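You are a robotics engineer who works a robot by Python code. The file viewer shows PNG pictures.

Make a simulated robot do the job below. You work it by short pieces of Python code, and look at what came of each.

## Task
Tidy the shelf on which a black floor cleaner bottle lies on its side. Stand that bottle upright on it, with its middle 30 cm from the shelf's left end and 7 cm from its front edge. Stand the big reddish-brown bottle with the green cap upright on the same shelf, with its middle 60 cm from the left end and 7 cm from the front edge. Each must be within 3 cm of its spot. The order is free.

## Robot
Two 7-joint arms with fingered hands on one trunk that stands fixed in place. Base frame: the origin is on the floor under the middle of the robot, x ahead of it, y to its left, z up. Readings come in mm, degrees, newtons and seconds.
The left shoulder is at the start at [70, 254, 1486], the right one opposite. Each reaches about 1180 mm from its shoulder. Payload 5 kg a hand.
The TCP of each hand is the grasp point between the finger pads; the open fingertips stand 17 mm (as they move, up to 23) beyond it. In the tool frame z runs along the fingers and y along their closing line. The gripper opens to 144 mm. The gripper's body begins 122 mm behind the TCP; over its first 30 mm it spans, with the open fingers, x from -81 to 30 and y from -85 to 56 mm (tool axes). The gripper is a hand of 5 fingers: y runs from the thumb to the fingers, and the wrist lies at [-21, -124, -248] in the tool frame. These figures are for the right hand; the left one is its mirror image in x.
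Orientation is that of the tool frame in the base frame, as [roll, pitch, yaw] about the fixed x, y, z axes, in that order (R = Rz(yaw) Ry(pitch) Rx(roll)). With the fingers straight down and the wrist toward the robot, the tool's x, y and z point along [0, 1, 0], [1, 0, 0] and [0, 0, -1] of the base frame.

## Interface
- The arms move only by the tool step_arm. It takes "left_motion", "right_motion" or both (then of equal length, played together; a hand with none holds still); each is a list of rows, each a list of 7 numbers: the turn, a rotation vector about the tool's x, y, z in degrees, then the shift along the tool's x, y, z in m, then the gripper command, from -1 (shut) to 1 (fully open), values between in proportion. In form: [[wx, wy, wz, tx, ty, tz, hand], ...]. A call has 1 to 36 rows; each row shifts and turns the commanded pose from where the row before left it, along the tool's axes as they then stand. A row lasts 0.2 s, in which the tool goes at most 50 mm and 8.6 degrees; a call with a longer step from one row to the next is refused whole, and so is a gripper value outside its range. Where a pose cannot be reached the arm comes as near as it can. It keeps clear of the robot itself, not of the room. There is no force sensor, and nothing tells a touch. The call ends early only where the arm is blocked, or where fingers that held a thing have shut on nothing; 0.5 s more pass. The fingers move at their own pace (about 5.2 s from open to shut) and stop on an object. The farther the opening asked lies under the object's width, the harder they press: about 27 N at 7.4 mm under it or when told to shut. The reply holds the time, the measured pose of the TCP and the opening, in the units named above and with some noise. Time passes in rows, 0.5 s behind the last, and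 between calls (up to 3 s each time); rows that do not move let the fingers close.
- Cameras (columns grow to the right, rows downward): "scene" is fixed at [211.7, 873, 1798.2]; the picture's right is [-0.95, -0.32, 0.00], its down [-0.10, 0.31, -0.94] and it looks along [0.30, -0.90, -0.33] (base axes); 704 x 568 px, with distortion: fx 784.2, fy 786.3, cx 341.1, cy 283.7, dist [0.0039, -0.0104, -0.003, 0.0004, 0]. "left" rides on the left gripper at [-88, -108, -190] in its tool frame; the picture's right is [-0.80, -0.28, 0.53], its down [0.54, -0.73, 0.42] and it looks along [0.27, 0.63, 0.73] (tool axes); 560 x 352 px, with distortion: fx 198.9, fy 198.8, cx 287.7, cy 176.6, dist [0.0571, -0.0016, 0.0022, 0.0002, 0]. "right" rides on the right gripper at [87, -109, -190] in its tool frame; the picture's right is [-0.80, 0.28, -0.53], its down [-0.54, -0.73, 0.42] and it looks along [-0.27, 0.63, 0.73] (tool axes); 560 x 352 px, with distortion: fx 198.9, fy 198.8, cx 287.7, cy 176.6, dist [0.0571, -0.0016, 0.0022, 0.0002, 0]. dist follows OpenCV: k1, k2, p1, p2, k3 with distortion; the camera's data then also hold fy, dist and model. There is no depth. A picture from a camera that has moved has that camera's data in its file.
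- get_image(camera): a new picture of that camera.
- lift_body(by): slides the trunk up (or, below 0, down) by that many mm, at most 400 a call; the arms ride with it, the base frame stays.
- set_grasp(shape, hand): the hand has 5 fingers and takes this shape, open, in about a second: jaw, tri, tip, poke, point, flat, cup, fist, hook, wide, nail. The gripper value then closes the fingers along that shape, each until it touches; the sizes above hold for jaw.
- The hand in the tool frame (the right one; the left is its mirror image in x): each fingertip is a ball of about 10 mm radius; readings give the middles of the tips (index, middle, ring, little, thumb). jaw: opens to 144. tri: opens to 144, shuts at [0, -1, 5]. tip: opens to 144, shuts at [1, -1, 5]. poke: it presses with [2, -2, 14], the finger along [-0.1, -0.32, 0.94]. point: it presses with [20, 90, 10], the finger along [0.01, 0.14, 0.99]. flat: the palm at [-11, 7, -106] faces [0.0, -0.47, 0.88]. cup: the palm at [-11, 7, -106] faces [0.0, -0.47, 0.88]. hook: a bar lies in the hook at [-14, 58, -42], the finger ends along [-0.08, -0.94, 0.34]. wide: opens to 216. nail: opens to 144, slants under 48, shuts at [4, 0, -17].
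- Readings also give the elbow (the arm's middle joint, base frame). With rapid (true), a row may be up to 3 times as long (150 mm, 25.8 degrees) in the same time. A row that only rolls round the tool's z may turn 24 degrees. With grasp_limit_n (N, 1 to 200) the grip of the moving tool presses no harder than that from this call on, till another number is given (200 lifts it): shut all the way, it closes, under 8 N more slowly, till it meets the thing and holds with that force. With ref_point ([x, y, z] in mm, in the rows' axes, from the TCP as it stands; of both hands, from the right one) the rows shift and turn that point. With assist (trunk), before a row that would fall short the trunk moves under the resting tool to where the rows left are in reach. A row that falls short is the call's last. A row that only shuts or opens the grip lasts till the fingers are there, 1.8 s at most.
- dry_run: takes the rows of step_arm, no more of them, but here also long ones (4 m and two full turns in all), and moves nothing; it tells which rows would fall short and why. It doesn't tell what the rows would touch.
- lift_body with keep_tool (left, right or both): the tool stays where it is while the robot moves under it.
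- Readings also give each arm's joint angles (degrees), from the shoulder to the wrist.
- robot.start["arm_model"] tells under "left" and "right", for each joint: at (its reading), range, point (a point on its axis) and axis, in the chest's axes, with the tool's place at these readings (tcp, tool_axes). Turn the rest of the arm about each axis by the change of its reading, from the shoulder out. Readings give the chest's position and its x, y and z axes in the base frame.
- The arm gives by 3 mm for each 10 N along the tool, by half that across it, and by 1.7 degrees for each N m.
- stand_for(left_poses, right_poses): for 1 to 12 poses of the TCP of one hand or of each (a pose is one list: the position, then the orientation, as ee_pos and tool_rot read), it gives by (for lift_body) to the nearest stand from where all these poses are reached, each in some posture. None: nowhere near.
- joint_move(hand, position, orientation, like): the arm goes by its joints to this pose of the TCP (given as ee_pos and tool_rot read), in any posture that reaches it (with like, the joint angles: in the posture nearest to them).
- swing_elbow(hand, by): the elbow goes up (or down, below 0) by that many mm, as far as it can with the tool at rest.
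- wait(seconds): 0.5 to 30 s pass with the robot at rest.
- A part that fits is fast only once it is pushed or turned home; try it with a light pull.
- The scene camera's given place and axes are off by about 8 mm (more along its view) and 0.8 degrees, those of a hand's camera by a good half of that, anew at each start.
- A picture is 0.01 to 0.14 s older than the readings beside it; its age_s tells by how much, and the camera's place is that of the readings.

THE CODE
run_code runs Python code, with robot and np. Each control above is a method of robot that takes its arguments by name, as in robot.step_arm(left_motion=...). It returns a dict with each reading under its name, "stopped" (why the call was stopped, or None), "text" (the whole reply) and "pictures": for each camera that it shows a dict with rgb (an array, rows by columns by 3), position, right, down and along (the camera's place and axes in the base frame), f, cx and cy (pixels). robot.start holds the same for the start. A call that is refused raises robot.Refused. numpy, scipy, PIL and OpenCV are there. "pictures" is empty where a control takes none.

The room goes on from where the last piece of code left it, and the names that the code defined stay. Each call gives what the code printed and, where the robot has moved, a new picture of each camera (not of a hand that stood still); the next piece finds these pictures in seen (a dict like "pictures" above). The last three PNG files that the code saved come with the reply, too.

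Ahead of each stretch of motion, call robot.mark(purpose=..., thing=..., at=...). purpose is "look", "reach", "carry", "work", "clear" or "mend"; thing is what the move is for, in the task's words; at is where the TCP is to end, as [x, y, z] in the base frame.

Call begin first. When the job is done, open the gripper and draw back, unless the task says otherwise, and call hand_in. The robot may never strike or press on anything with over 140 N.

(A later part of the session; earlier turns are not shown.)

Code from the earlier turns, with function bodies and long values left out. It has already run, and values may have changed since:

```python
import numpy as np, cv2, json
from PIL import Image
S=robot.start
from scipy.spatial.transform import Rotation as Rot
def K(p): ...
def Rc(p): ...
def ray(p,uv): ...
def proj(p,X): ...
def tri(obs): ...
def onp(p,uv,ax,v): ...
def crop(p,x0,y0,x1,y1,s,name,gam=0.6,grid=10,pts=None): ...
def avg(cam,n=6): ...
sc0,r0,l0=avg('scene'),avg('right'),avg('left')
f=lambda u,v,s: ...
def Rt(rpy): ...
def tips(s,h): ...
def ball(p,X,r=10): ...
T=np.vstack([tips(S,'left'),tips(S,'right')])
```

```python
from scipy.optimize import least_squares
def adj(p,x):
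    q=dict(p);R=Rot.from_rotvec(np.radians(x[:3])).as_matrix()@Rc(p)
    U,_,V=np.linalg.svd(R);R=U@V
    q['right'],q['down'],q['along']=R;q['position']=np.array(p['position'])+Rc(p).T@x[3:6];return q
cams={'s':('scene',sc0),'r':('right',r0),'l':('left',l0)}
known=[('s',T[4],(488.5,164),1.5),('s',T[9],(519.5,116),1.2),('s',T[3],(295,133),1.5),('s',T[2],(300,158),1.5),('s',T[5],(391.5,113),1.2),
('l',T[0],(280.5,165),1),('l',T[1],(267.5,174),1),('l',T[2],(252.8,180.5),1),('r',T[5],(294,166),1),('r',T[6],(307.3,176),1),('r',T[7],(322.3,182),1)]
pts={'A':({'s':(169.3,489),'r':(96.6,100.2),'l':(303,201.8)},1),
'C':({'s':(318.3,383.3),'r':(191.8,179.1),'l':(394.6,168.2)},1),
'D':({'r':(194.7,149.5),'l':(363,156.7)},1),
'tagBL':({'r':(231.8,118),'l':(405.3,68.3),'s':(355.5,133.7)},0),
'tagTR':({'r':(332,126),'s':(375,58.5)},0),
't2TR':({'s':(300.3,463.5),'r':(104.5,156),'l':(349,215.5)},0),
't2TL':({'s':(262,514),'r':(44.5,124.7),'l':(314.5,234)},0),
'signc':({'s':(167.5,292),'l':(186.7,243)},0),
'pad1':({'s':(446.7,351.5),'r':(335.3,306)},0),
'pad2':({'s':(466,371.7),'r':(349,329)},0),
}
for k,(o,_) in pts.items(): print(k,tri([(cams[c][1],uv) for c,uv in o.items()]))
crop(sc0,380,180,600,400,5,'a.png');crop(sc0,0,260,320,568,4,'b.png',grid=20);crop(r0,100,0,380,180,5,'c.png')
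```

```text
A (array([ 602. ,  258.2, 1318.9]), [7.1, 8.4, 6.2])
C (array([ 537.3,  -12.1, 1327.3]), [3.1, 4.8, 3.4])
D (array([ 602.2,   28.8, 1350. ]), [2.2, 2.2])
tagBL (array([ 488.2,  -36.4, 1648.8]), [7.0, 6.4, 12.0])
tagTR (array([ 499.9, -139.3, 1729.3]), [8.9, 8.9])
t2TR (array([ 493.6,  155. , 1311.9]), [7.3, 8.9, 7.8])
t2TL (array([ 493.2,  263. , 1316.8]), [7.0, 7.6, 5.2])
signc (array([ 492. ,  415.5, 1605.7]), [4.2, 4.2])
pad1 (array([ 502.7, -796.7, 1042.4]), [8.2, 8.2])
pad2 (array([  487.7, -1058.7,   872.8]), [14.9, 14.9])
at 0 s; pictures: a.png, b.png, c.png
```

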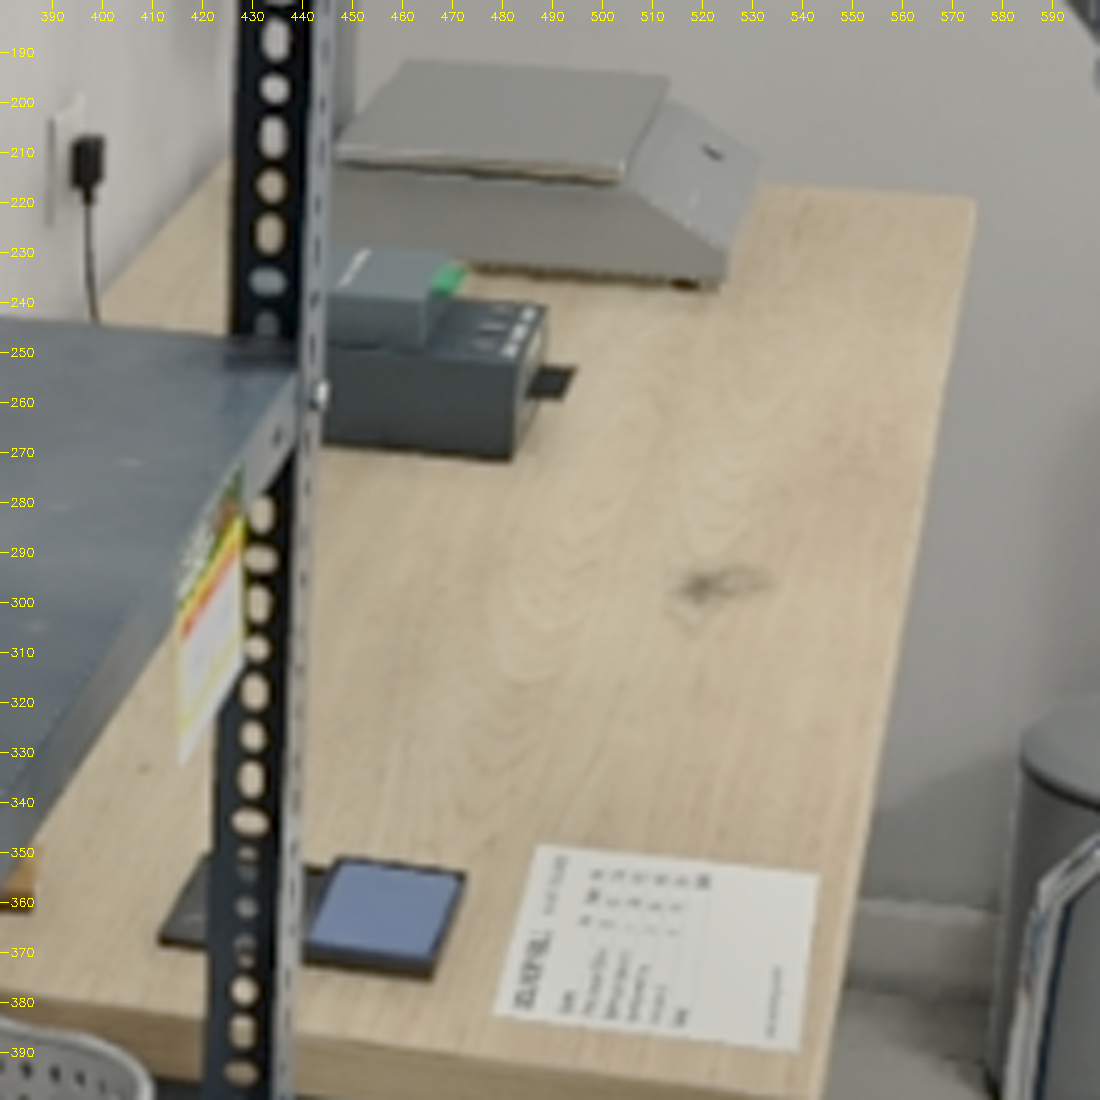

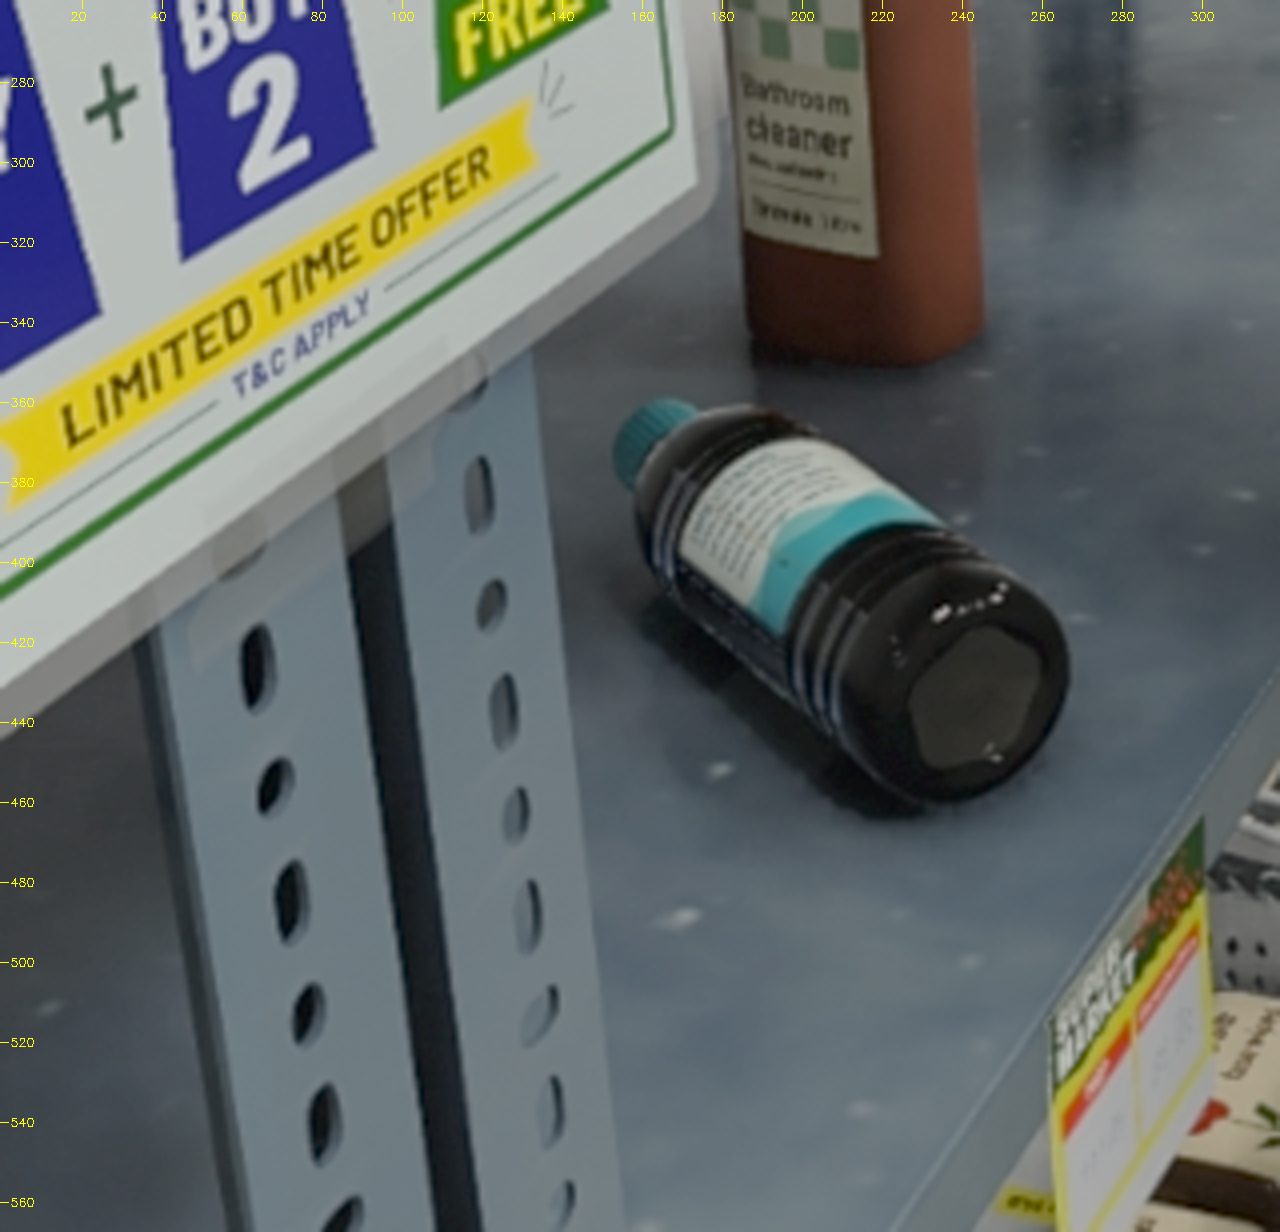

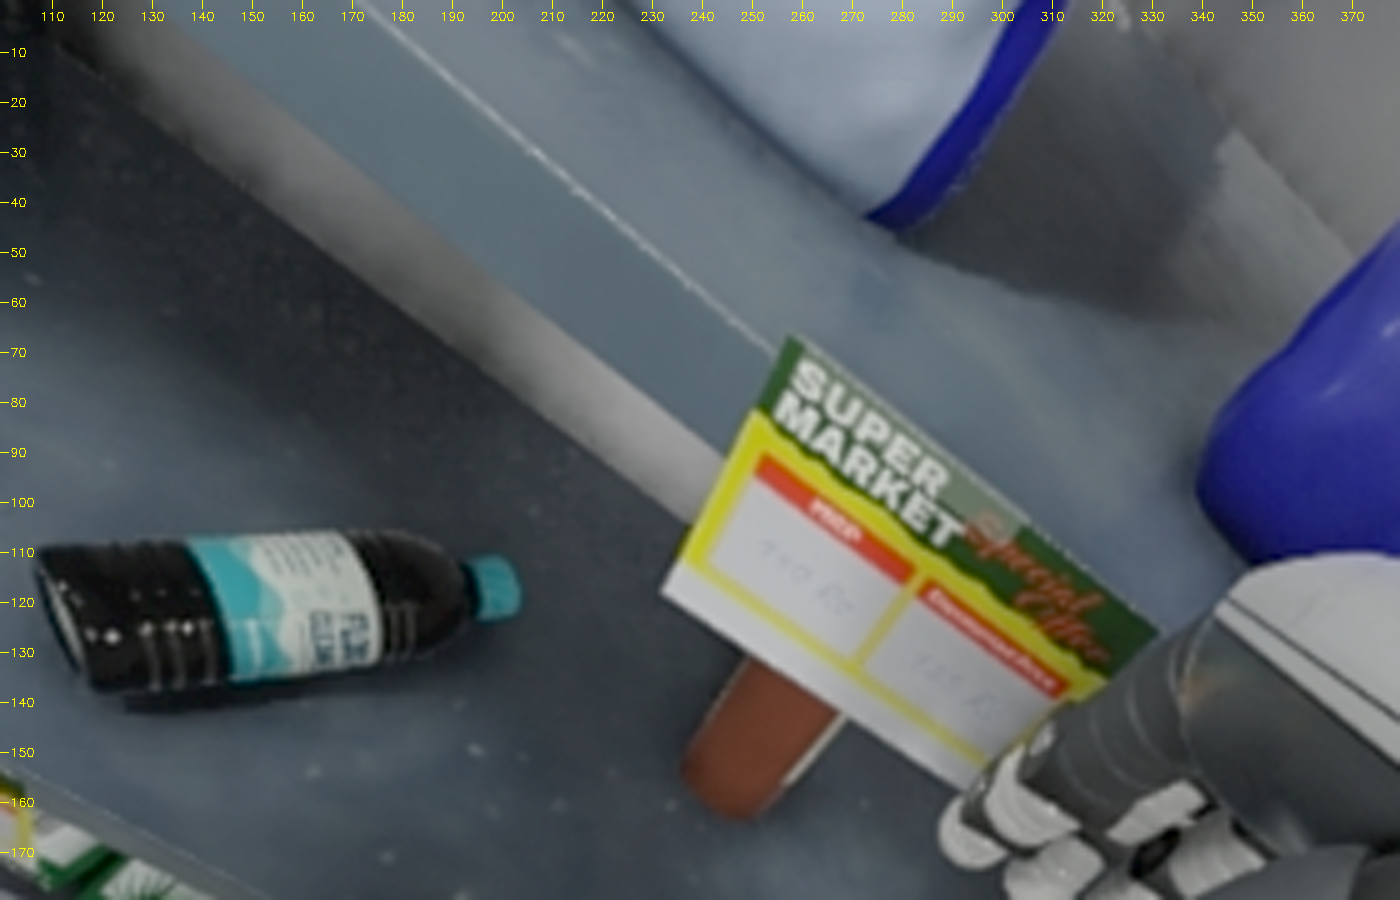

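```python
pts['pad1']=({'s':(441.5,369),'r':(335.3,306)},0);pts['pad2']=({'s':(471,355),'r':(349,329)},0)
pts['paper']=({'s':(478.5,382.5),'r':(327,328.5)},0);pts['plug']=({'s':(397,212),'r':(407.5,273)},0)
pts['C']=({'s':(310.3,383.3),'r':(191.8,179.1),'l':(394.6,168.2)},1)
pts['D']=({'s':(239.5,389.3),'r':(194.7,149.5),'l':(363,156.7)},1)
pts['cap']=({'s':(163.5,370.5),'r':(198.7,117.2),'l':(334.2,142.3)},0)
names=list(pts);X0=np.array([tri([(cams[c][1],uv) for c,uv in pts[k][0].items()])[0] for k in names])
def res(x,show=False):
    C={c:adj(cams[c][1],x[6*i:6*i+6]) for i,c in enumerate('srl')};zs=x[18];X=x[19:].reshape(-1,3)
    r=list(x[:3]/.6)+list(x[3:6]/[6,6,9])+list(x[6:9]/.4)+list(x[9:12]/3.5)+list(x[12:15]/.4)+list(x[15:18]/3.5)
    for c,P,uv,s in known:
        e=(proj(C[c],P)[0]-uv);r+=list(e/s)
        if show:print(c,e.round(1))
    for k,P in zip(names,X):
        es=[]
        for c,uv in pts[k][0].items():
            e=(proj(C[c],P)[0]-uv);r+=list(e/(.8 if c=='s' else .5));es.append(e.round(1))
        if pts[k][1]:r.append((P[2]-zs)/.5)
        if show:print(k,P.round(1),es)
    return np.array(r)
sol=least_squares(res,np.r_[np.zeros(18),1320,X0.ravel()],loss='soft_l1');res(sol.x,True);print(sol.x[:19].round(2))
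CAL={n:sol.x[6*i:6*i+6] for i,n in enumerate(['scene','right','left'])}
sc,rr,ll=adj(sc0,CAL['scene']),adj(r0,CAL['right']),adj(l0,CAL['left']);zs=sol.x[18]
print('front');
for p,uvs in((sc,[(223,566.3),(298,458),(319,427),(363,364),(438,254.7)]),(rr,[(0,101),(104.6,155),(173.6,190),(210,212.3),(283.5,249.5)]),(ll,[(290,244.7),(379,197.5),(460,156.3),(559,104.5)])):
    print([onp(p,uv,2,zs) for uv in uvs])
print('back',[onp(rr,uv,2,zs) for uv in[(150,38),(236,103)]],[onp(ll,uv,2,zs) for uv in[(280,145),(358,87)]])
print('right end',[onp(sc,uv,2,zs) for uv in[(280,234),(425,246.5)]],[onp(rr,uv,2,zs) for uv in[(363,264),(363,284)]])
```

```text
s [ 1.5 -0.5]
s [-0.3  0.4]
s [-0.4 -0.3]
s [-0.   0.4]
s [0.2 0.6]
l [ 0.5 -0.2]
l [0.1 0.4]
l [-0.1 -0.6]
r [ 0.2 -0.3]
r [-0.1 -0.1]
r [-0.2 -0.4]
A [ 601.9  260.7 1310.2] [array([-0.2,  0. ]), array([0. , 0.1]), array([0.2, 0.2])]
C [ 544.3  -11.9 1310.2] [array([-0.2, -0. ]), array([-0. , -0.1]), array([0.2, 0.1])]
D [ 627.7   32.  1310.1] [array([-0.1, -0.3]), array([-0.2, -0. ]), array([ 0.1, -0. ])]
tagBL [ 488.6  -37.8 1640. ] [array([ 0.1, -0.1]), array([-0.1, -0.1]), array([0.7, 0.5])]
tagTR [ 495.7 -142.1 1720.3] [array([-0. ,  0.1]), array([-0.1, -0.2])]
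t2TR [ 493.5  158.9 1300.8] [array([-0.3, -0.3]), array([0.2, 0.7]), array([-1.3,  1. ])]
t2TL [ 493.4  266.1 1307.2] [array([-0.,  0.]), array([-0.1,  0.1]), array([ 0. , -0.3])]
signc [ 485.7  420.2 1601.8] [array([-0.1, -0.1]), array([0.1, 0.1])]
pad1 [ 531.3 -917.2  910. ] [array([-0.5, -0.1]), array([-0.1,  0.3])]
pad2 [  470.6 -1022.    910.3] [array([0.7, 0.1]), array([ 0.1, -0.4])]
paper [ 430.6 -888.7  901. ] [array([0.3, 0. ]), array([ 0.1, -0.2])]
plug [ 657.8 -910.  1312.6] [array([-1.8, -0.5]), array([-0.3,  3.1])]
cap [ 710.8   76.5 1344.3] [array([1. , 0.8]), array([ 0.2, -0.8]), array([-0.2, -0.4])]
[ 6.70000e-01 -3.00000e-01 -3.30000e-01  2.88000e+00  3.36000e+00
  3.03000e+00  0.00000e+00 -8.00000e-02 -4.00000e-02  1.52000e+00
  9.00000e-02  6.36000e+00  4.90000e-01  1.50000e-01  1.10000e-01
 -2.03000e+00  1.48000e+00  1.29000e+00  1.31015e+03]
front
[array([ 494.4,  351.7, 1310.1]), array([ 494. ,  163.3, 1310.1]), array([ 494.4,   92.2, 1310.1]), array([ 493.6,  -90. , 1310.1]), array([ 493.6, -615.8, 1310.1])]
[array([ 494.7,  332.9, 1310.1]), array([ 493.1,  157.9, 1310.1]), array([ 495.2,    4.6, 1310.1]), array([ 488.7,  -97.8, 1310.1]), array([ 496.5, -334.5, 1310.1])]
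[array([ 499.4,  351.1, 1310.1]), array([ 494.7,   62.9, 1310.1]), array([ 491.5, -129.3, 1310.1]), array([ 493.8, -303.8, 1310.1])]
back [array([ 897.4,  343.1, 1310.1]), array([ 895.9,   32.7, 1310.1])] [array([ 893.5,  260.6, 1310.1]), array([ 892.9,  -97.1, 1310.1])]
right end [array([ 852.8, -657.3, 1310.1]), array([ 530.4, -662.3, 1310.1])] [array([ 596.4, -661.7, 1310.1]), array([ 530. , -664.5, 1310.1])]
at 0 s; pictures: none, as the robot has not moved
```

```python
print('post L inner',[onp(sc,uv,0,492) for uv in[(132,348),(156,565)]])
print('post L outer',[onp(sc,uv,0,492) for uv in[(97.5,392),(120.5,565)]])
print('nbr post',[onp(sc,uv,0,492) for uv in[(85.5,398),(108.5,565),(39,415),(63.5,565)]])
print('left cam',[onp(ll,uv,0,492) for uv in[(190,250.5),(220,256.5),(180,261.5),(235,267.5)]])
print('post R',[onp(sc,uv,0,492) for uv in[(439.5,240),(444,240)]],[onp(rr,uv,0,492) for uv in[(400,293),(400,299.5)]])
print('upper top',[onp(rr,uv,0,494) for uv in[(180,7),(250,67)]],[onp(ll,uv,0,494) for uv in[(301,84),(353,41)]],[onp(sc,uv,0,494) for uv in[(170,125),(280,96)]])
print('upper low',[onp(rr,uv,0,494) for uv in[(150,17),(243,93)]],[onp(ll,uv,0,494) for uv in[(280,126),(390,42)]],[onp(sc,uv,0,494) for uv in[(170,166),(280,125)]])
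print('sign',[onp(sc,uv,0,486) for uv in[(178,310),(145,0),(0,445)]])
# brown bottle
print('base',[onp(sc,uv,2,zs) for uv in[(186,343),(195,348.5),(215,350.5),(230,350.5),(240,347),(245,341)]])
print([onp(rr,uv,2,zs) for uv in[(236,154),(239,160),(244,163),(249,163),(252,161)]])
print([onp(ll,uv,2,zs) for uv in[(376,120),(380,123),(386,123),(393,120),(398,114)]])
print('label BR',tri([(sc,(219,323.7)),(ll,(375,113.5))]),'label TR',tri([(sc,(213,232.7)),(ll,(364,77))]))
print('bottom',tri([(sc,(243,434)),(rr,(112,124.5)),(ll,(325,199))]))
crop(sc,150,150,290,360,6,'a.png');crop(ll,340,35,420,135,10,'b.png')
```

```text
post L inner [array([ 492. ,  460. , 1575.2]), array([ 492. ,  458.5, 1396.5])]
post L outer [array([ 492. ,  501.5, 1563.2]), array([ 492. ,  500. , 1429.2])]
nbr post [array([ 492. ,  513.6, 1565.1]), array([ 492. ,  512.5, 1439.1]), array([ 492. ,  555. , 1575.5]), array([ 492. ,  554. , 1471.8])]
left cam [array([ 492. ,  455.5, 1568.2]), array([ 492. ,  462. , 1479.9]), array([ 492. ,  505.9, 1554.9]), array([ 492. ,  507.9, 1382.1])]
post R [array([ 492. , -617.1, 1340.6]), array([ 492. , -666.3, 1326.5])] [array([ 492. , -630.8, 1463.5]), array([ 492. , -676.2, 1431.2])]
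upper top [array([ 494. ,   46.3, 1713.3]), array([ 494. ,  -30.1, 1712.6])] [array([ 494. ,   73.2, 1711.8]), array([ 494. ,    6.9, 1711.2])] [array([ 494. ,  384.8, 1711.6]), array([ 494. ,  184.4, 1709.1])]
upper low [array([ 494. ,   72.8, 1682.9]), array([ 494. ,  -35.3, 1679.7])] [array([ 494. ,  124.3, 1683.5]), array([ 494. ,  -28.3, 1680.8])] [array([ 494. ,  389.2, 1683.8]), array([ 494. ,  186.5, 1683. ])]
sign [array([ 486. ,  407.6, 1583.3]), array([ 486. ,  416.8, 1792.8]), array([ 486. ,  592.5, 1579.2])]
base [array([ 766.9,  -77.9, 1310.1]), array([ 744.7,  -64.4, 1310.1]), array([ 713.3,  -67.1, 1310.1]), array([ 692.3,  -73.9, 1310.1]), array([ 683.6,  -89.6, 1310.1]), array([ 685.7, -111.7, 1310.1])]
[array([ 696.1,  -68.7, 1310.1]), array([ 682.5,  -86.8, 1310.1]), array([ 683.3, -105.1, 1310.1]), array([ 694.6, -118.8, 1310.1]), array([ 708.6, -124. , 1310.1])]
[array([ 717.9,  -62.9, 1310.1]), array([ 699.2,  -64.8, 1310.1]), array([ 686.7,  -76.1, 1310.1]), array([ 681.8,  -94.6, 1310.1]), array([ 690.4, -115. , 1310.1])]
label BR (array([ 700.9,  -60.5, 1357.2]), [0.4, 0.4]) label TR (array([ 701.2,  -61.8, 1491.3]), [0.7, 0.7])
bottom (array([ 550.6,  184.6, 1342.9]), [0.5, 1.4, 1.9])
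at 0 s; pictures: a.png, b.png
```

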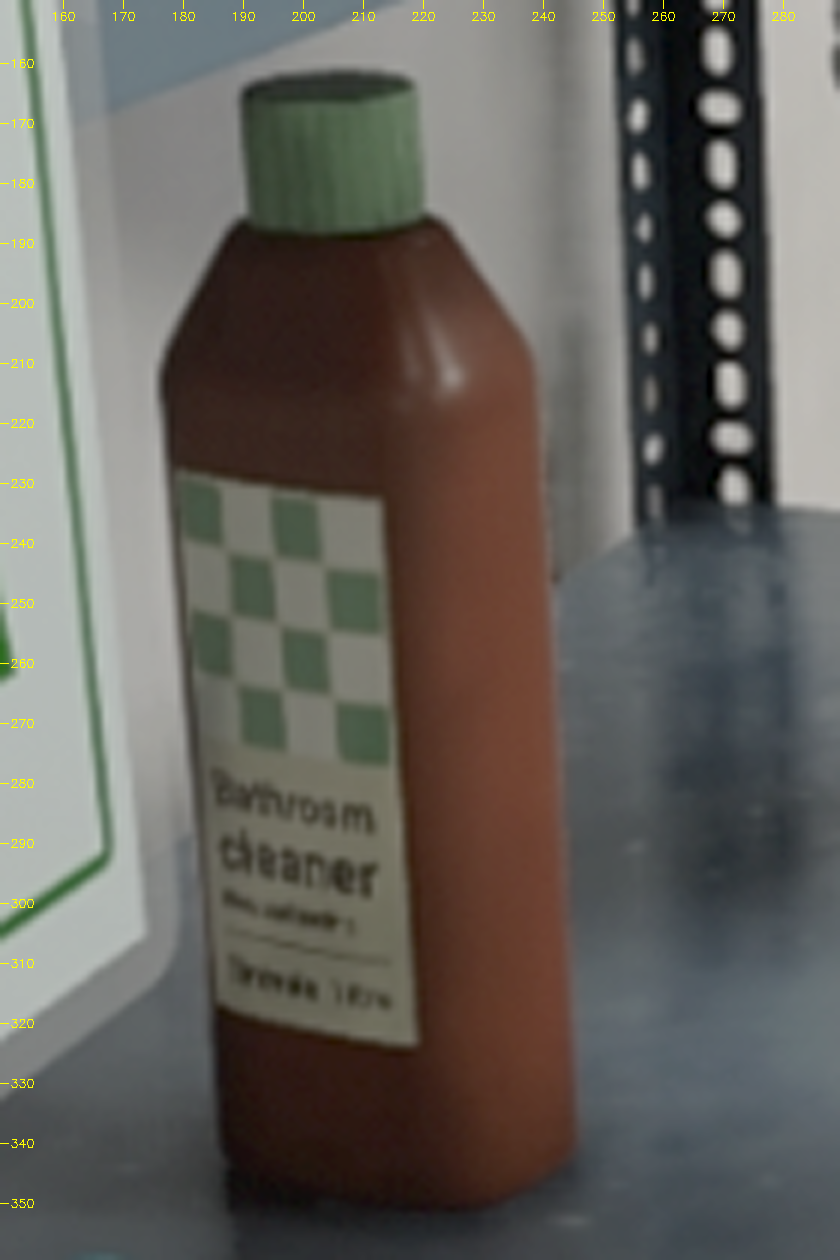

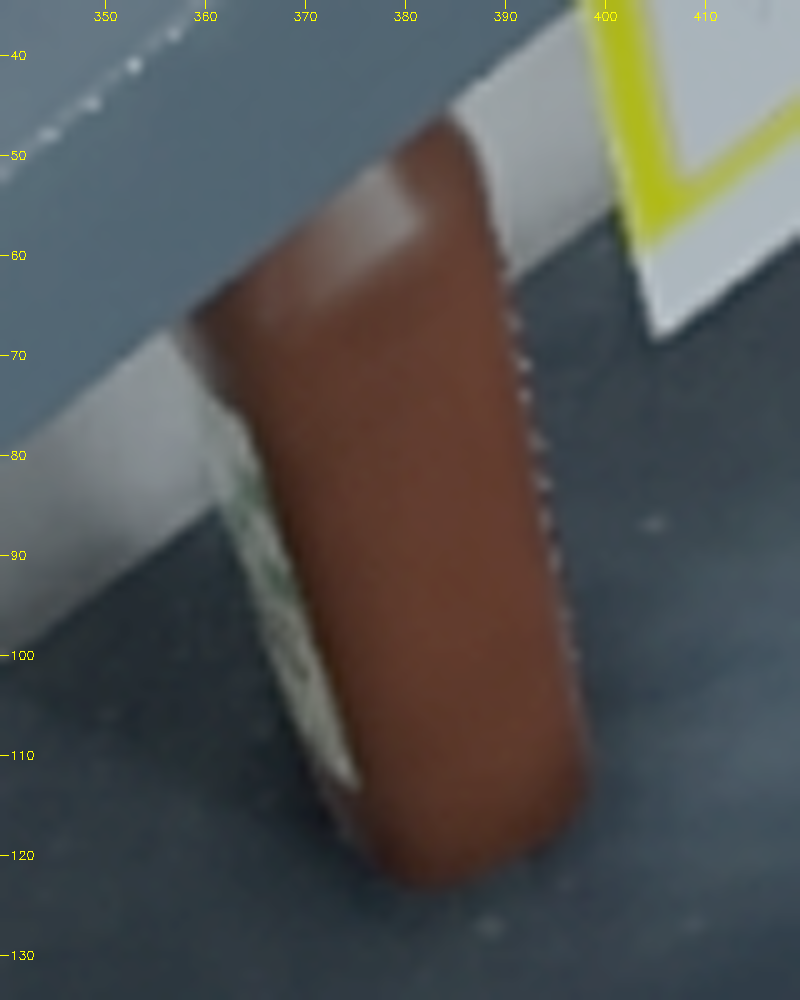

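```python
print('right finger outer',[onp(sc,uv,1,-166) for uv in[(381,63),(380,95)]],'left',[onp(sc,uv,1,203) for uv in[(286,90),(287,115)]],onp(sc,(282,135),1,224))
print('chest',[onp(sc,uv,1,0) for uv in[(580,430),(603,430),(622,240),(671,45)]])
# brown bottle: superellipse fit to silhouette edges
def sup(c,n=3.5):
    t=np.linspace(0,2*np.pi,120);u=np.c_[c[2]*np.sign(np.cos(t))*abs(np.cos(t))**(2/n),c[3]*np.sign(np.sin(t))*abs(np.sin(t))**(2/n)]
    a=np.radians(c[4]);return u@np.array([[np.cos(a),np.sin(a)],[-np.sin(a),np.cos(a)]])+c[:2]
sil=[(sc,(176.7,215),1),(sc,(186,335),1),(sc,(239.3,215),-1),(sc,(245.5,335),-1),(ll,(390.3,62),-1),(ll,(398,108),-1),(ll,(361.5,86),1),(ll,(369.5,108),1),(rr,(248.8,131.5),1),(rr,(238,148.5),1),(rr,(268.5,144),-1),(rr,(257,156.7),-1)]
def rs(c):
    P=sup(c);r=[]
    for p,uv,s in sil:
        o,d=ray(p,uv);n=np.array([-d[1],d[0]]);n/=np.linalg.norm(n);r.append(np.max(s*(P-o[:2])@n))
    o,d=ray(sc,(204.3,164));n=np.array([-d[1],d[0]]);n/=np.linalg.norm(n);r.append((c[:2]-o[:2])@n)
    r.append((P[:,0].min()-681)*.5);r.append(c[4]/20)
    return r
s=least_squares(rs,[724,-93,43,32,0]);print(s.x.round(1),np.round(s.fun,1));BR=s.x
print('top',onp(sc,(204.3,164),1,BR[1]),'shoulder',onp(sc,(208,212),1,BR[1]))
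print('label left corners',onp(sc,(185.5,317),2,1357.2),onp(sc,(178.7,228),2,1491.3),onp(sc,(219,323.7),2,1357.2),onp(sc,(213,232.7),2,1491.3))
d=robot.dry_run(left_motion=[[0,0,0,0,-0.02,0.02,1],[0,0,10,0,0,0.04,1]]);print(d)
```

```text
right finger outer [array([ 494.1, -166. , 1712.8]), array([ 494.8, -166. , 1671.7])] left [array([ 480.3,  203. , 1716.8]), array([ 480. ,  203. , 1694.9])] [ 476.8  224.  1680.4]
chest [array([ 195.5,    0. , 1307.9]), array([ 169.7,    0. , 1312.5]), array([ 175.1,    0. , 1546.4]), array([ 152.3,    0. , 1748.3])]
[725.9 -95.9  41.5  32.1  -4. ] [ 0.4  0.2 -0.1 -0.4  1.   2.4 -1.   0.1 -0.4  1.  -2.2 -0.7 -0.6  1.5
 -0.2]
top [ 726.6  -95.9 1578.8] shoulder [ 725.6  -95.9 1510.6]
label left corners [ 758.4  -67.8 1357.2] [ 759.4  -69.9 1491.3] [ 700.3  -60.1 1357.2] [ 702.6  -63.3 1491.3]
{'stopped': None, 'text': 'every row is in reach\nleft fingertips at the last pose, as now bent (base frame): [[441.0, 141.0, 1592.0], [446.0, 166.0, 1591.0], [451.0, 188.0, 1597.0], [452.0, 211.0, 1623.0], [281.0, 179.0, 1594.0]]', 'every row is in reach': '', 'left fingertips at the last pose, as now bent (base frame)': [[441.0, 141.0, 1592.0], [446.0, 166.0, 1591.0], [451.0, 188.0, 1597.0], [452.0, 211.0, 1623.0], [281.0, 179.0, 1594.0]], 'pictures': {}}
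at 0 s; pictures: scene
```

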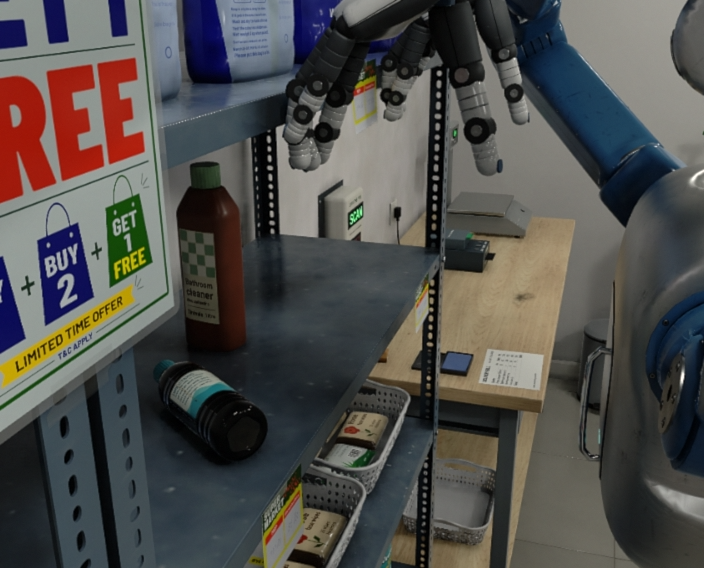

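```python
AM=S['arm_model']
def rod(a,t):
    a=a/np.linalg.norm(a);Kx=np.array([[0,-a[2],a[1]],[a[2],0,-a[0]],[-a[1],a[0],0]]);return np.eye(3)+np.sin(t)*Kx+(1-np.cos(t))*Kx@Kx
def fk(h,q,H):
    m=AM[h];R=np.eye(3);t=np.array([9.,0,H-2]);P=[];A=[]
    for i in range(7):
        p=np.array(m['point'][i]);a=np.array(m['axis'][i]);P.append(R@p+t);A.append(R@a)
        Ri=rod(a,np.radians(q[i]-m['at'][i]));t=t+R@(p-Ri@p);R=R@Ri
    return R@np.array(m['tcp'])+t,R@np.array(m['tool_axes']).T,np.array(P),np.array(A)
def ik(h,p,R,H,q0,it=60,center=0):
    q=np.array(q0,float);rg=np.array(AM[h]['range'])
    for k in range(it):
        pp,RR,P,A=fk(h,q,H);e=np.r_[(p-pp)/300,Rot.from_matrix(R@RR.T).as_rotvec()]
        if np.linalg.norm(e)<1e-3 and (not center or k>it-20):return q,True
        J=np.vstack([np.cross(A,pp-P).T/300,A.T]);Ji=J.T@np.linalg.inv(J@J.T+1e-3*np.eye(6));dq=Ji@e
        if center and k<=it-20:
            u=(q-rg.mean(1))/(np.ptp(rg,axis=1)/2);dq+=(np.eye(7)-Ji@J)@(-center*u**5)
        dq=np.degrees(dq);dq*=min(1,20/max(1e-9,abs(dq).max()));q=np.clip(q+dq,rg[:,0],rg[:,1])
    return q,False
def sols(h,p,R,H,n=40):
    rg=np.array(AM[h]['range']);rng=np.random.default_rng(0);o=[]
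    for i in range(n):
        q,ok=ik(h,np.array(p,float),R,H,rng.uniform(rg[:,0],rg[:,1]) if i else AM[h]['at'])
        if ok:o.append((min((q-rg[:,0]).min(),(rg[:,1]-q).min()),q))
    return sorted(o,key=lambda s:-s[0])
def dirv(a):return np.array([np.cos(np.radians(a)),np.sin(np.radians(a)),0])
def Rxz(x,z):
    x=np.array(x,float);z=np.array(z,float);return np.c_[x,np.cross(z,x),z]
def Lup(psi):return Rxz([0,0,-1],dirv(psi))
def Rup(psi):return Rxz([0,0,1],dirv(psi))
a=dirv(-34);Rg=Rxz(-a,[0,0,-1])
np.set_printoptions(suppress=True,linewidth=170)
for H in (1100,1250,1486,1750):
    print('H',H)
    for nm,h,p,R in[('grasp','left',(637,126,1341),Rg),('pl-34','left',(564,199,1415),Lup(-34)),('pl-70','left',(564,199,1415),Lup(-70)),('Bg','right',(726,-96,1440),Rup(-4)),('Bpre','right',(600,-90,1440),Rup(-4)),('Bp0','right',(564,-101,1440),Rup(0)),('Bp40','right',(564,-101,1440),Rup(40))]:
        o=sols(h,p,R,H,25)
        for sg in(-1,1):
            oo=[s for s in o if np.sign(s[1][5])==sg]
            if oo:
                m,q=oo[0];P=fk(h,q,H)[2];print(' ',nm,round(m),q.round(),'elb',P[3].round(),'wr',P[5].round(),P[6].round())
        if not o:print(' ',nm,None)
```

```text
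H 1100
  grasp 0 [ 170.    4. -147.   84.  135.  -89.   89.] elb [ 184.  264. 1555.] wr [ 550.   35. 1589.] [ 569.   62. 1545.]
  grasp 0 [ 148.   20. -108.   84.  -74.  115.  -76.] elb [ 324.  386. 1474.] wr [ 550.   35. 1589.] [ 568.   62. 1545.]
  pl-34 3 [124.  61. -68. 141.  51. -95. 165.] elb [ 281.  645. 1254.] wr [ 289.  235. 1394.] [ 344.  238. 1394.]
  pl-34 3 [   8.  129.   41.  141. -123.   63.    7.] elb [  58.  601. 1413.] wr [ 289.  235. 1394.] [ 344.  238. 1394.]
  pl-70 12 [ 152.   79. -107.  132.   79.  -35.  135.] elb [ 140.  707. 1199.] wr [ 362.  390. 1394.] [ 408.  360. 1394.]
  pl-70 12 [ 149.   79. -105.  132. -101.   35.  -45.] elb [ 143.  708. 1197.] wr [ 362.  390. 1394.] [ 408.  360. 1394.]
  Bg 0 [ 144.   18. -109.  105.   55. -115. -170.] elb [ 350. -363. 1463.] wr [ 487.   45. 1419.] [ 529.    9. 1419.]
  Bg 6 [ 75. -16. -26. 105. 119. 109. -80.] elb [ 515. -113. 1016.] wr [ 487.   45. 1419.] [ 529.    9. 1419.]
  Bpre 0 [ 160.   16. -112.  118.   73. -115. -159.] elb [ 241. -351. 1526.] wr [ 361.   51. 1419.] [ 403.   15. 1419.]
  Bpre 1 [ 161.   16. -113.  118. -106.  114.   21.] elb [ 234. -348. 1530.] wr [ 361.   51. 1419.] [ 403.   15. 1419.]
  Bp0 0 [ 162.   21. -108.  124.   74. -115. -160.] elb [ 224. -387. 1523.] wr [ 316.   23. 1419.] [ 360.  -10. 1419.]
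  Bp0 3 [ 165.   20. -111.  124. -104.  112.   21.] elb [ 203. -379. 1532.] wr [ 316.   23. 1419.] [ 360.  -10. 1419.]
  Bp40 6 [121.  47. -63. 137.  50. -99. 166.] elb [ 362. -573. 1288.] wr [ 294. -165. 1419.] [ 349. -162. 1419.]
  Bp40 7 [ -44.  130.  101.  137. -126.   90.   -7.] elb [ 297. -591. 1337.] wr [ 294. -165. 1419.] [ 349. -162. 1419.]
H 1250
  grasp 0 [ 167.    5. -147.  102.  130.  -76.  103.] elb [ 206.  275. 1699.] wr [ 550.   35. 1589.] [ 568.   62. 1545.]
  grasp 0 [133.  27. -99. 102. -82. 115. -60.] elb [ 394.  436. 1540.] wr [ 550.   35. 1589.] [ 568.   62. 1545.]
  pl-34 None
  pl-70 0 [121.  89. -94. 144.  52. -28. 147.] elb [ 112.  721. 1268.] wr [ 362.  390. 1394.] [ 408.  360. 1394.]
  pl-70 0 [ 163.   89. -136.  144. -129.   28.  -32.] elb [ 109.  721. 1275.] wr [ 362.  390. 1394.] [ 408.  360. 1394.]
  Bg 0 [ 141.   14. -119.  116.   58. -115. -149.] elb [ 378. -334. 1598.] wr [ 487.   45. 1419.] [ 529.    9. 1419.]
  Bg 5 [ 59.  -9. -36. 116. 118. 110. -72.] elb [ 485. -164. 1039.] wr [ 487.   45. 1419.] [ 529.    9. 1419.]
  Bpre 0 [ 155.    9. -118.  129.   77. -115. -137.] elb [ 289. -299. 1664.] wr [ 361.   51. 1419.] [ 403.   15. 1419.]
  Bpre 0 [ 155.    9. -118.  129. -103.  115.   43.] elb [ 289. -299. 1664.] wr [ 361.   51. 1419.] [ 403.   15. 1419.]
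  Bp0 0 [ 157.   13. -115.  136.   77. -115. -136.] elb [ 271. -328. 1668.] wr [ 316.   23. 1419.] [ 360.  -10. 1419.]
  Bp0 0 [ 157.   13. -115.  136. -103.  115.   44.] elb [ 271. -328. 1668.] wr [ 316.   23. 1419.] [ 360.  -10. 1419.]
  Bp40 None
H 1486
  grasp 9 [ 144.   12. -138.  117.  104.  -73.  135.] elb [ 365.  332. 1845.] wr [ 550.   35. 1589.] [ 568.   62. 1545.]
  grasp 0 [ 107.   31.  -95.  117. -100.  115.  -44.] elb [ 478.  462. 1604.] wr [ 550.   35. 1589.] [ 568.   62. 1545.]
  pl-34 None
  pl-70 None
  Bg 0 [  43.    8.  -54.  120.  -59. -115.  136.] elb [ 412. -295. 1161.] wr [ 487.   45. 1419.] [ 529.    9. 1419.]
  Bg 13 [ 33.  -0. -44. 120. 111. 102. -51.] elb [ 354. -226. 1108.] wr [ 487.   45. 1419.] [ 529.    9. 1419.]
  Bpre 0 [  32.    2.  -56.  133.  -78. -115.  121.] elb [ 341. -240. 1099.] wr [ 361.   51. 1419.] [ 403.   15. 1419.]
  Bpre 8 [ 26.  -3. -52. 133.  98. 107. -61.] elb [ 298. -204. 1075.] wr [ 361.   51. 1419.] [ 402.   15. 1419.]
  Bp0 0 [  30.    4.  -59.  140.  -78. -115.  118.] elb [ 326. -257. 1088.] wr [ 316.   23. 1419.] [ 360.  -10. 1419.]
  Bp0 4 [ 12.  -9. -49. 140.  95.  92. -65.] elb [ 197. -155. 1042.] wr [ 316.   23. 1419.] [ 360.  -10. 1419.]
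  Bp40 None
H 1750
  grasp 17 [ 106.   18. -130.  114.   71.  -84.  154.] elb [ 515.  376. 1854.] wr [ 550.   35. 1589.] [ 568.   62. 1545.]
  grasp 15 [ 107.   17. -132.  115. -108.   83.  -26.] elb [ 515.  369. 1863.] wr [ 550.   35. 1589.] [ 568.   62. 1545.]
  pl-34 10 [  51.   58. -113.  134.  -55.  -94. -161.] elb [ 282.  633. 1565.] wr [ 289.  235. 1394.] [ 344.  238. 1394.]
  pl-34 10 [ 15.  59. -73. 134. 119.  78.   9.] elb [ 158.  636. 1490.] wr [ 289.  235. 1394.] [ 344.  238. 1394.]
  pl-70 19 [-24.  42.  -6. 125. 116.  -7.   9.] elb [ -34.  565. 1415.] wr [ 362.  390. 1394.] [ 408.  360. 1394.]
  pl-70 19 [-22.  49. -11. 125.  27.   3. 100.] elb [ -12.  602. 1446.] wr [ 362.  390. 1394.] [ 408.  360. 1394.]
  Bg 14 [  6.  -4. -36. 105. -84. -79. 158.] elb [ 156. -203. 1289.] wr [ 487.   45. 1419.] [ 528.    9. 1419.]
  Bg 15 [ 21.  10. -55. 105. 111. 100. -18.] elb [ 259. -310. 1321.] wr [ 487.   45. 1419.] [ 529.    9. 1419.]
  Bpre 15 [ -9.  -5. -40. 117. -95. -78. 157.] elb [  29. -193. 1285.] wr [ 361.   51. 1419.] [ 403.   15. 1419.]
  Bpre 6 [ 13.  14. -63. 117. 102. 109. -21.] elb [ 199. -333. 1303.] wr [ 361.   51. 1419.] [ 402.   15. 1419.]
  Bp0 14 [-18.  -4. -38. 123. -97. -69. 158.] elb [ -38. -196. 1297.] wr [ 316.   23. 1419.] [ 360.  -10. 1419.]
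  Bp0 6 [ 12.  19. -66. 123. 103. 109. -20.] elb [ 182. -374. 1308.] wr [ 316.   23. 1419.] [ 360.  -10. 1419.]
  Bp40 8 [-15.  30. -35. 136. -60. -45. 158.] elb [  -6. -467. 1339.] wr [ 294. -165. 1419.] [ 349. -162. 1419.]
  Bp40 8 [ 24.  50. -80. 136. 122.  79.   1.] elb [ 215. -590. 1453.] wr [ 294. -165. 1419.] [ 349. -162. 1419.]
at 0 s; pictures: none, as the robot has not moved
```

```python
pl=np.array(S['left_ee_pos']);Rl=Rt(S['left_tool_rot'])
for dy in (0,60):
    q=np.array(AM['left']['at'])
    for H in range(1486,1080,-50):
        q,ok=ik('left',pl+[0,dy,0],Rl,H,q,it=120);print(dy,H,ok,q.round(),fk('left',q,H)[2][3].round())
def Rx(d):return Rot.from_euler('x',d,degrees=True).as_matrix()
print((Rg@Rx(-6)).round(2))
for H in (1130,1200,1260):
    print('H',H);q=np.array(AM['right']['at'])
    for nm,p,R in[('pre0',(400,-100,1400),Rxz(-dirv(-50),[0,0,-1])@Rx(-20)),('pre',(560,60,1390),Rg@Rx(-35)),('grasp',(623,135,1343),Rg@Rx(-6)),('pl',(564,199,1400),Lup(15)),('ret',(495,181,1400),Lup(15)),('mid',(495,40,1450),Lup(15)),('Bpre',(600,-87,1450),Lup(-4)),('Bg',(726,-96,1450),Lup(-4)),('Bp',(564,-101,1450),Lup(10)),('Bret',(470,-118,1450),Lup(10))]:
        q,ok=ik('right',np.array(p,float),R,H,q);P=fk('right',q,H)[2];print(' ',nm,ok,q.round(),P[3].round(),P[5].round())
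```

```text
0 1486 True [  8. 136.  53. 127. 129. -77.  64.] [  47.  558. 1841.]
0 1436 True [  8. 138.  54. 120. 132. -81.  60.] [  44.  547. 1800.]
0 1386 True [  8. 140.  56. 113. 134. -85.  57.] [  44.  533. 1761.]
0 1336 True [  7. 142.  57. 105. 135. -89.  53.] [  46.  516. 1723.]
0 1286 True [  6. 145.  57.  97. 136. -93.  49.] [  49.  495. 1686.]
0 1236 True [   1.  147.   64.   88.  133. -100.   48.] [  79.  482. 1645.]
0 1186 False [ -10.  147.   82.   77.  124. -112.   50.] [ 148.  479. 1589.]
0 1136 False [ -10.  147.   82.   66.  122. -115.   45.] [ 147.  479. 1540.]
0 1086 False [  -7.  147.   77.   55.  123. -115.   37.] [ 134.  480. 1492.]
60 1486 True [ 10. 128.  50. 128. 126. -81.  60.] [  41.  604. 1795.]
60 1436 True [ 10. 131.  51. 121. 129. -85.  56.] [  39.  589. 1761.]
60 1386 True [ 10. 134.  53. 114. 131. -88.  53.] [  38.  573. 1727.]
60 1336 True [  9. 137.  54. 106. 133. -91.  49.] [  39.  553. 1694.]
60 1286 True [  8. 140.  55.  97. 134. -95.  45.] [  42.  531. 1662.]
60 1236 True [  7. 144.  56.  88. 135. -99.  41.] [  48.  505. 1630.]
60 1186 True [   3.  147.   61.   78.  133. -105.   39.] [  72.  483. 1594.]
60 1136 False [  -7.  147.   77.   66.  123. -115.   39.] [ 130.  480. 1542.]
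60 1086 False [  -5.  147.   72.   54.  124. -115.   31.] [ 122.  480. 1493.]
[[-0.83  0.56  0.06]
 [ 0.56  0.82  0.09]
 [ 0.    0.1  -0.99]]
H 1130
  pre0 True [119.  45. -41. 122. 104. -95.  52.] [ 367. -567. 1320.] [ 259. -246. 1591.]
  pre True [102.  32. -46. 115.  83. -69.  36.] [ 469. -482. 1240.] [ 441. -154. 1522.]
  grasp True [112.  15. -60.  86.  94. -86.  23.] [ 495. -343. 1318.] [ 557.   -1. 1577.]
  pl True [115.  21. -69. 124.  42. -59. -11.] [ 476. -392. 1330.] [ 356.   15. 1421.]
  ret True [118.  21. -66. 131.  45. -66.  -6.] [ 461. -395. 1355.] [ 287.   -3. 1421.]
  mid True [119.  41. -58. 134.  64. -57. -19.] [ 389. -540. 1327.] [ 287. -144. 1471.]
  Bpre True [118.  50. -63. 131.  59. -64. -23.] [ 355. -590. 1297.] [ 344. -194. 1471.]
  Bg True [112.  47. -67. 118.  55. -53. -32.] [ 385. -576. 1269.] [ 470. -203. 1471.]
  Bp True [115.  59. -59. 132.  76. -47. -37.] [ 306. -642. 1257.] [ 341. -266. 1471.]
  Bret True [121.  64. -54. 139.  84. -52. -32.] [ 259. -664. 1263.] [ 247. -283. 1471.]
H 1200
  pre0 True [113.  49. -41. 132. 103. -90.  54.] [ 360. -593. 1352.] [ 259. -246. 1591.]
  pre True [ 97.  36. -49. 122.  78. -65.  39.] [ 464. -506. 1270.] [ 441. -154. 1522.]
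  grasp True [107.  18. -62.  94.  91. -82.  27.] [ 505. -366. 1350.] [ 557.   -1. 1577.]
  pl True [112.  22. -75. 130.  33. -59.  -4.] [ 485. -397. 1377.] [ 356.   15. 1421.]
  ret True [116.  22. -72. 137.  36. -67.   0.] [ 473. -394. 1402.] [ 287.   -3. 1421.]
  mid True [118.  44. -65. 142.  54. -55. -11.] [ 385. -556. 1379.] [ 287. -144. 1471.]
  Bpre True [116.  53. -69. 138.  51. -61. -15.] [ 343. -609. 1347.] [ 344. -194. 1471.]
  Bg True [110.  51. -73. 124.  46. -50. -24.] [ 371. -597. 1320.] [ 470. -203. 1471.]
  Bp True [115.  65. -67. 139.  67. -41. -29.] [ 276. -663. 1309.] [ 341. -266. 1471.]
  Bret False [122.  71. -62. 144.  76. -45. -26.] [ 222. -686. 1309.] [ 260. -293. 1489.]
H 1260
  pre0 True [109.  53. -42. 139. 100. -86.  56.] [ 350. -614. 1380.] [ 259. -246. 1591.]
  pre True [ 92.  38. -51. 128.  73. -62.  41.] [ 457. -524. 1296.] [ 441. -154. 1522.]
  grasp True [103.  20. -65. 100.  88. -78.  29.] [ 510. -383. 1378.] [ 557.   -1. 1577.]
  pl True [110.  22. -81. 133.  24. -61.   1.] [ 493. -397. 1416.] [ 356.   15. 1421.]
  ret True [113.  21. -78. 141.  27. -69.   5.] [ 486. -388. 1440.] [ 287.   -3. 1421.]
  mid False [116.  46. -71. 144.  44. -55.  -4.] [ 384. -565. 1424.] [ 309. -144. 1489.]
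  Bpre True [115.  55. -76. 144.  41. -60.  -9.] [ 337. -620. 1391.] [ 344. -194. 1471.]
  Bg True [109.  53. -80. 129.  37. -48. -16.] [ 362. -609. 1366.] [ 470. -203. 1471.]
  Bp False [115.  68. -76. 144.  55. -37. -21.] [ 257. -675. 1355.] [ 345. -268. 1475.]
  Bret False [122.  77. -71. 144.  67. -40. -21.] [ 184. -703. 1342.] [ 291. -322. 1521.]
at 0 s; pictures: none, as the robot has not moved
```

```python
def sweep(h,p,R,H,q0):
    rg=np.array(AM[h]['range']);p=np.array(p,float);q0,ok=ik(h,p,R,H,q0)
    if not ok:return []
    out=[]
    for sg in(-1,1):
        q=q0.copy();prev=None;L=[]
        for k in range(60):
            pp,RR,P,A=fk(h,q,H);J=np.vstack([np.cross(A,pp-P).T/300,A.T]);n=np.linalg.svd(J)[2][-1]
            n=n*np.sign(n[0])*sg if prev is None else n*np.sign(n@prev);prev=n
            qn=q+5*n
            if (qn<rg[:,0]).any() or (qn>rg[:,1]).any():break
            q,ok=ik(h,p,R,H,qn);L.append(q)
        out=L[::-1]+[q0] if sg<0 else out+L
    return out
for H in (1000,1100,1200):
    print('H',H);q=np.array([115,21,-69,100,70,-70,10.])
    for nm,p,R in[('pre',(560,60,1390),Rg@Rx(-35)),('grasp',(623,135,1343),Rg@Rx(-6)),('pl',(564,199,1400),Lup(15)),('Bg',(726,-96,1450),Lup(-4))]:
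        o=sweep('right',p,R,H,q);print(' ',nm)
        for qq in o[::-1][::5][:5]:print('    ',qq.round(),fk('right',qq,H)[2][3].round())
```

```text
H 1000
  pre
     [ 169.   31. -124.   98.  160.  -30.   -8.] [ 173. -473. 1402.]
     [ 161.   35. -113.   98.  144.  -34.    5.] [ 215. -494. 1377.]
     [ 152.   37. -100.   98.  129.  -40.   15.] [ 263. -508. 1345.]
     [141.  37. -85.  98. 116. -48.  22.] [ 317. -510. 1308.]
     [130.  35. -69.  98. 105. -57.  27.] [ 374. -497. 1266.]
  grasp
     [ 157.    8. -123.   66.  163.  -64.   -9.] [ 271. -288. 1423.]
     [ 150.   11. -108.   66.  146.  -68.   -1.] [ 316. -313. 1397.]
     [142.  13. -93.  66. 131. -74.   6.] [ 363. -324. 1363.]
     [133.  12. -77.  66. 116. -81.  11.] [ 408. -319. 1323.]
     [125.   9. -61.  66. 102. -90.  15.] [ 448. -297. 1280.]
  pl
     [ 170.   19. -117.  110.   45.  -15.   28.] [ 169. -375. 1442.]
     [ 162.   22. -108.  110.   56.  -22.   11.] [ 223. -398. 1420.]
     [150.  24. -94. 110.  61. -32.  -3.] [ 296. -413. 1381.]
     [137.  23. -80. 110.  61. -44. -13.] [ 371. -408. 1328.]
     [124.  20. -65. 110.  58. -55. -22.] [ 440. -381. 1265.]
  Bg
     [ 168.   36. -129.  103.   85.  -18.  -28.] [ 177. -509. 1379.]
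     [ 156.   42. -112.  103.   80.  -29.  -32.] [ 236. -541. 1333.]
     [143.  44. -94. 103.  76. -40. -36.] [ 293. -553. 1287.]
     [130.  43. -77. 103.  71. -49. -40.] [ 349. -548. 1240.]
     [117.  39. -59. 103.  66. -60. -45.] [ 405. -526. 1191.]
H 1100
  pre
     [ 170.   34. -129.  111.  160.  -18.   -9.] [ 168. -490. 1493.]
     [ 164.   37. -122.  111.  143.  -21.    6.] [ 197. -509. 1473.]
     [ 157.   40. -112.  111.  126.  -26.   18.] [ 236. -528. 1444.]
     [146.  42. -99. 111. 113. -34.  27.] [ 285. -541. 1404.]
     [134.  42. -83. 111. 103. -43.  32.] [ 339. -542. 1358.]
  grasp
     [ 158.   12. -126.   82.  161.  -50.   -8.] [ 269. -320. 1521.]
     [ 150.   16. -113.   82.  145.  -55.    2.] [ 315. -350. 1490.]
     [141.  18. -99.  82. 130. -61.  11.] [ 366. -368. 1449.]
     [131.  19. -84.  82. 116. -70.  17.] [ 416. -370. 1399.]
     [121.  16. -69.  82. 103. -80.  21.] [ 462. -354. 1344.]
  pl
     [ 170.   17. -121.  121.   15.  -25.   58.] [ 174. -359. 1545.]
     [ 162.   20. -113.  121.   27.  -28.   40.] [ 227. -386. 1522.]
     [ 152.   23. -103.  121.   37.  -34.   23.] [ 289. -408. 1487.]
     [140.  25. -91. 121.  43. -41.   8.] [ 357. -418. 1435.]
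     [127.  24. -78. 121.  46. -51.  -5.] [ 425. -410. 1369.]
  Bg
     [ 169.   37. -136.  115.   42.  -17.   15.] [ 173. -518. 1474.]
     [ 161.   42. -125.  115.   53.  -23.   -2.] [ 210. -548. 1439.]
     [ 150.   47. -111.  115.   58.  -31.  -14.] [ 257. -572. 1391.]
     [136.  49. -94. 115.  60. -40. -23.] [ 307. -582. 1340.]
     [122.  48. -77. 115.  59. -48. -30.] [ 356. -578. 1288.]
H 1200
  pre
     [ 169.   34. -135.  122.  162.   -5.  -15.] [ 178. -492. 1590.]
     [ 167.   35. -133.  122.  144.   -6.    2.] [ 187. -500. 1582.]
     [ 164.   37. -130.  122.  126.   -8.   19.] [ 200. -511. 1571.]
     [ 159.   40. -123.  122.  109.  -13.   33.] [ 227. -530. 1546.]
     [ 148.   44. -109.  122.   98.  -23.   41.] [ 275. -554. 1498.]
  grasp
     [ 158.   12. -131.   94.  162.  -37.   -9.] [ 270. -323. 1619.]
     [ 151.   17. -121.   94.  145.  -41.    3.] [ 312. -358. 1590.]
     [ 142.   20. -109.   94.  129.  -48.   13.] [ 359. -385. 1548.]
     [132.  22. -95.  94. 116. -57.  20.] [ 409. -400. 1494.]
     [120.  22. -80.  94. 104. -68.  25.] [ 457. -396. 1431.]
  pl
     [ 169.   10. -127.  130.    0.  -38.   75.] [ 182. -308. 1652.]
     [ 160.   16. -119.  130.   10.  -39.   57.] [ 247. -352. 1624.]
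     [ 149.   20. -109.  130.   19.  -42.   39.] [ 313. -386. 1580.]
     [137.  23. -98. 130.  26. -47.  23.] [ 380. -406. 1521.]
     [124.  24. -86. 130.  31. -53.   8.] [ 441. -410. 1447.]
  Bg
     [ 170.   34. -146.  124.    2.  -24.   55.] [ 173. -496. 1588.]
     [ 164.   39. -139.  124.   15.  -25.   36.] [ 200. -532. 1555.]
     [ 157.   45. -129.  124.   27.  -28.   19.] [ 232. -563. 1515.]
     [ 146.   49. -116.  124.   36.  -33.    4.] [ 269. -587. 1466.]
     [ 134.   52. -101.  124.   42.  -39.   -8.] [ 308. -600. 1413.]
at 0 s; pictures: none, as the robot has not moved
```

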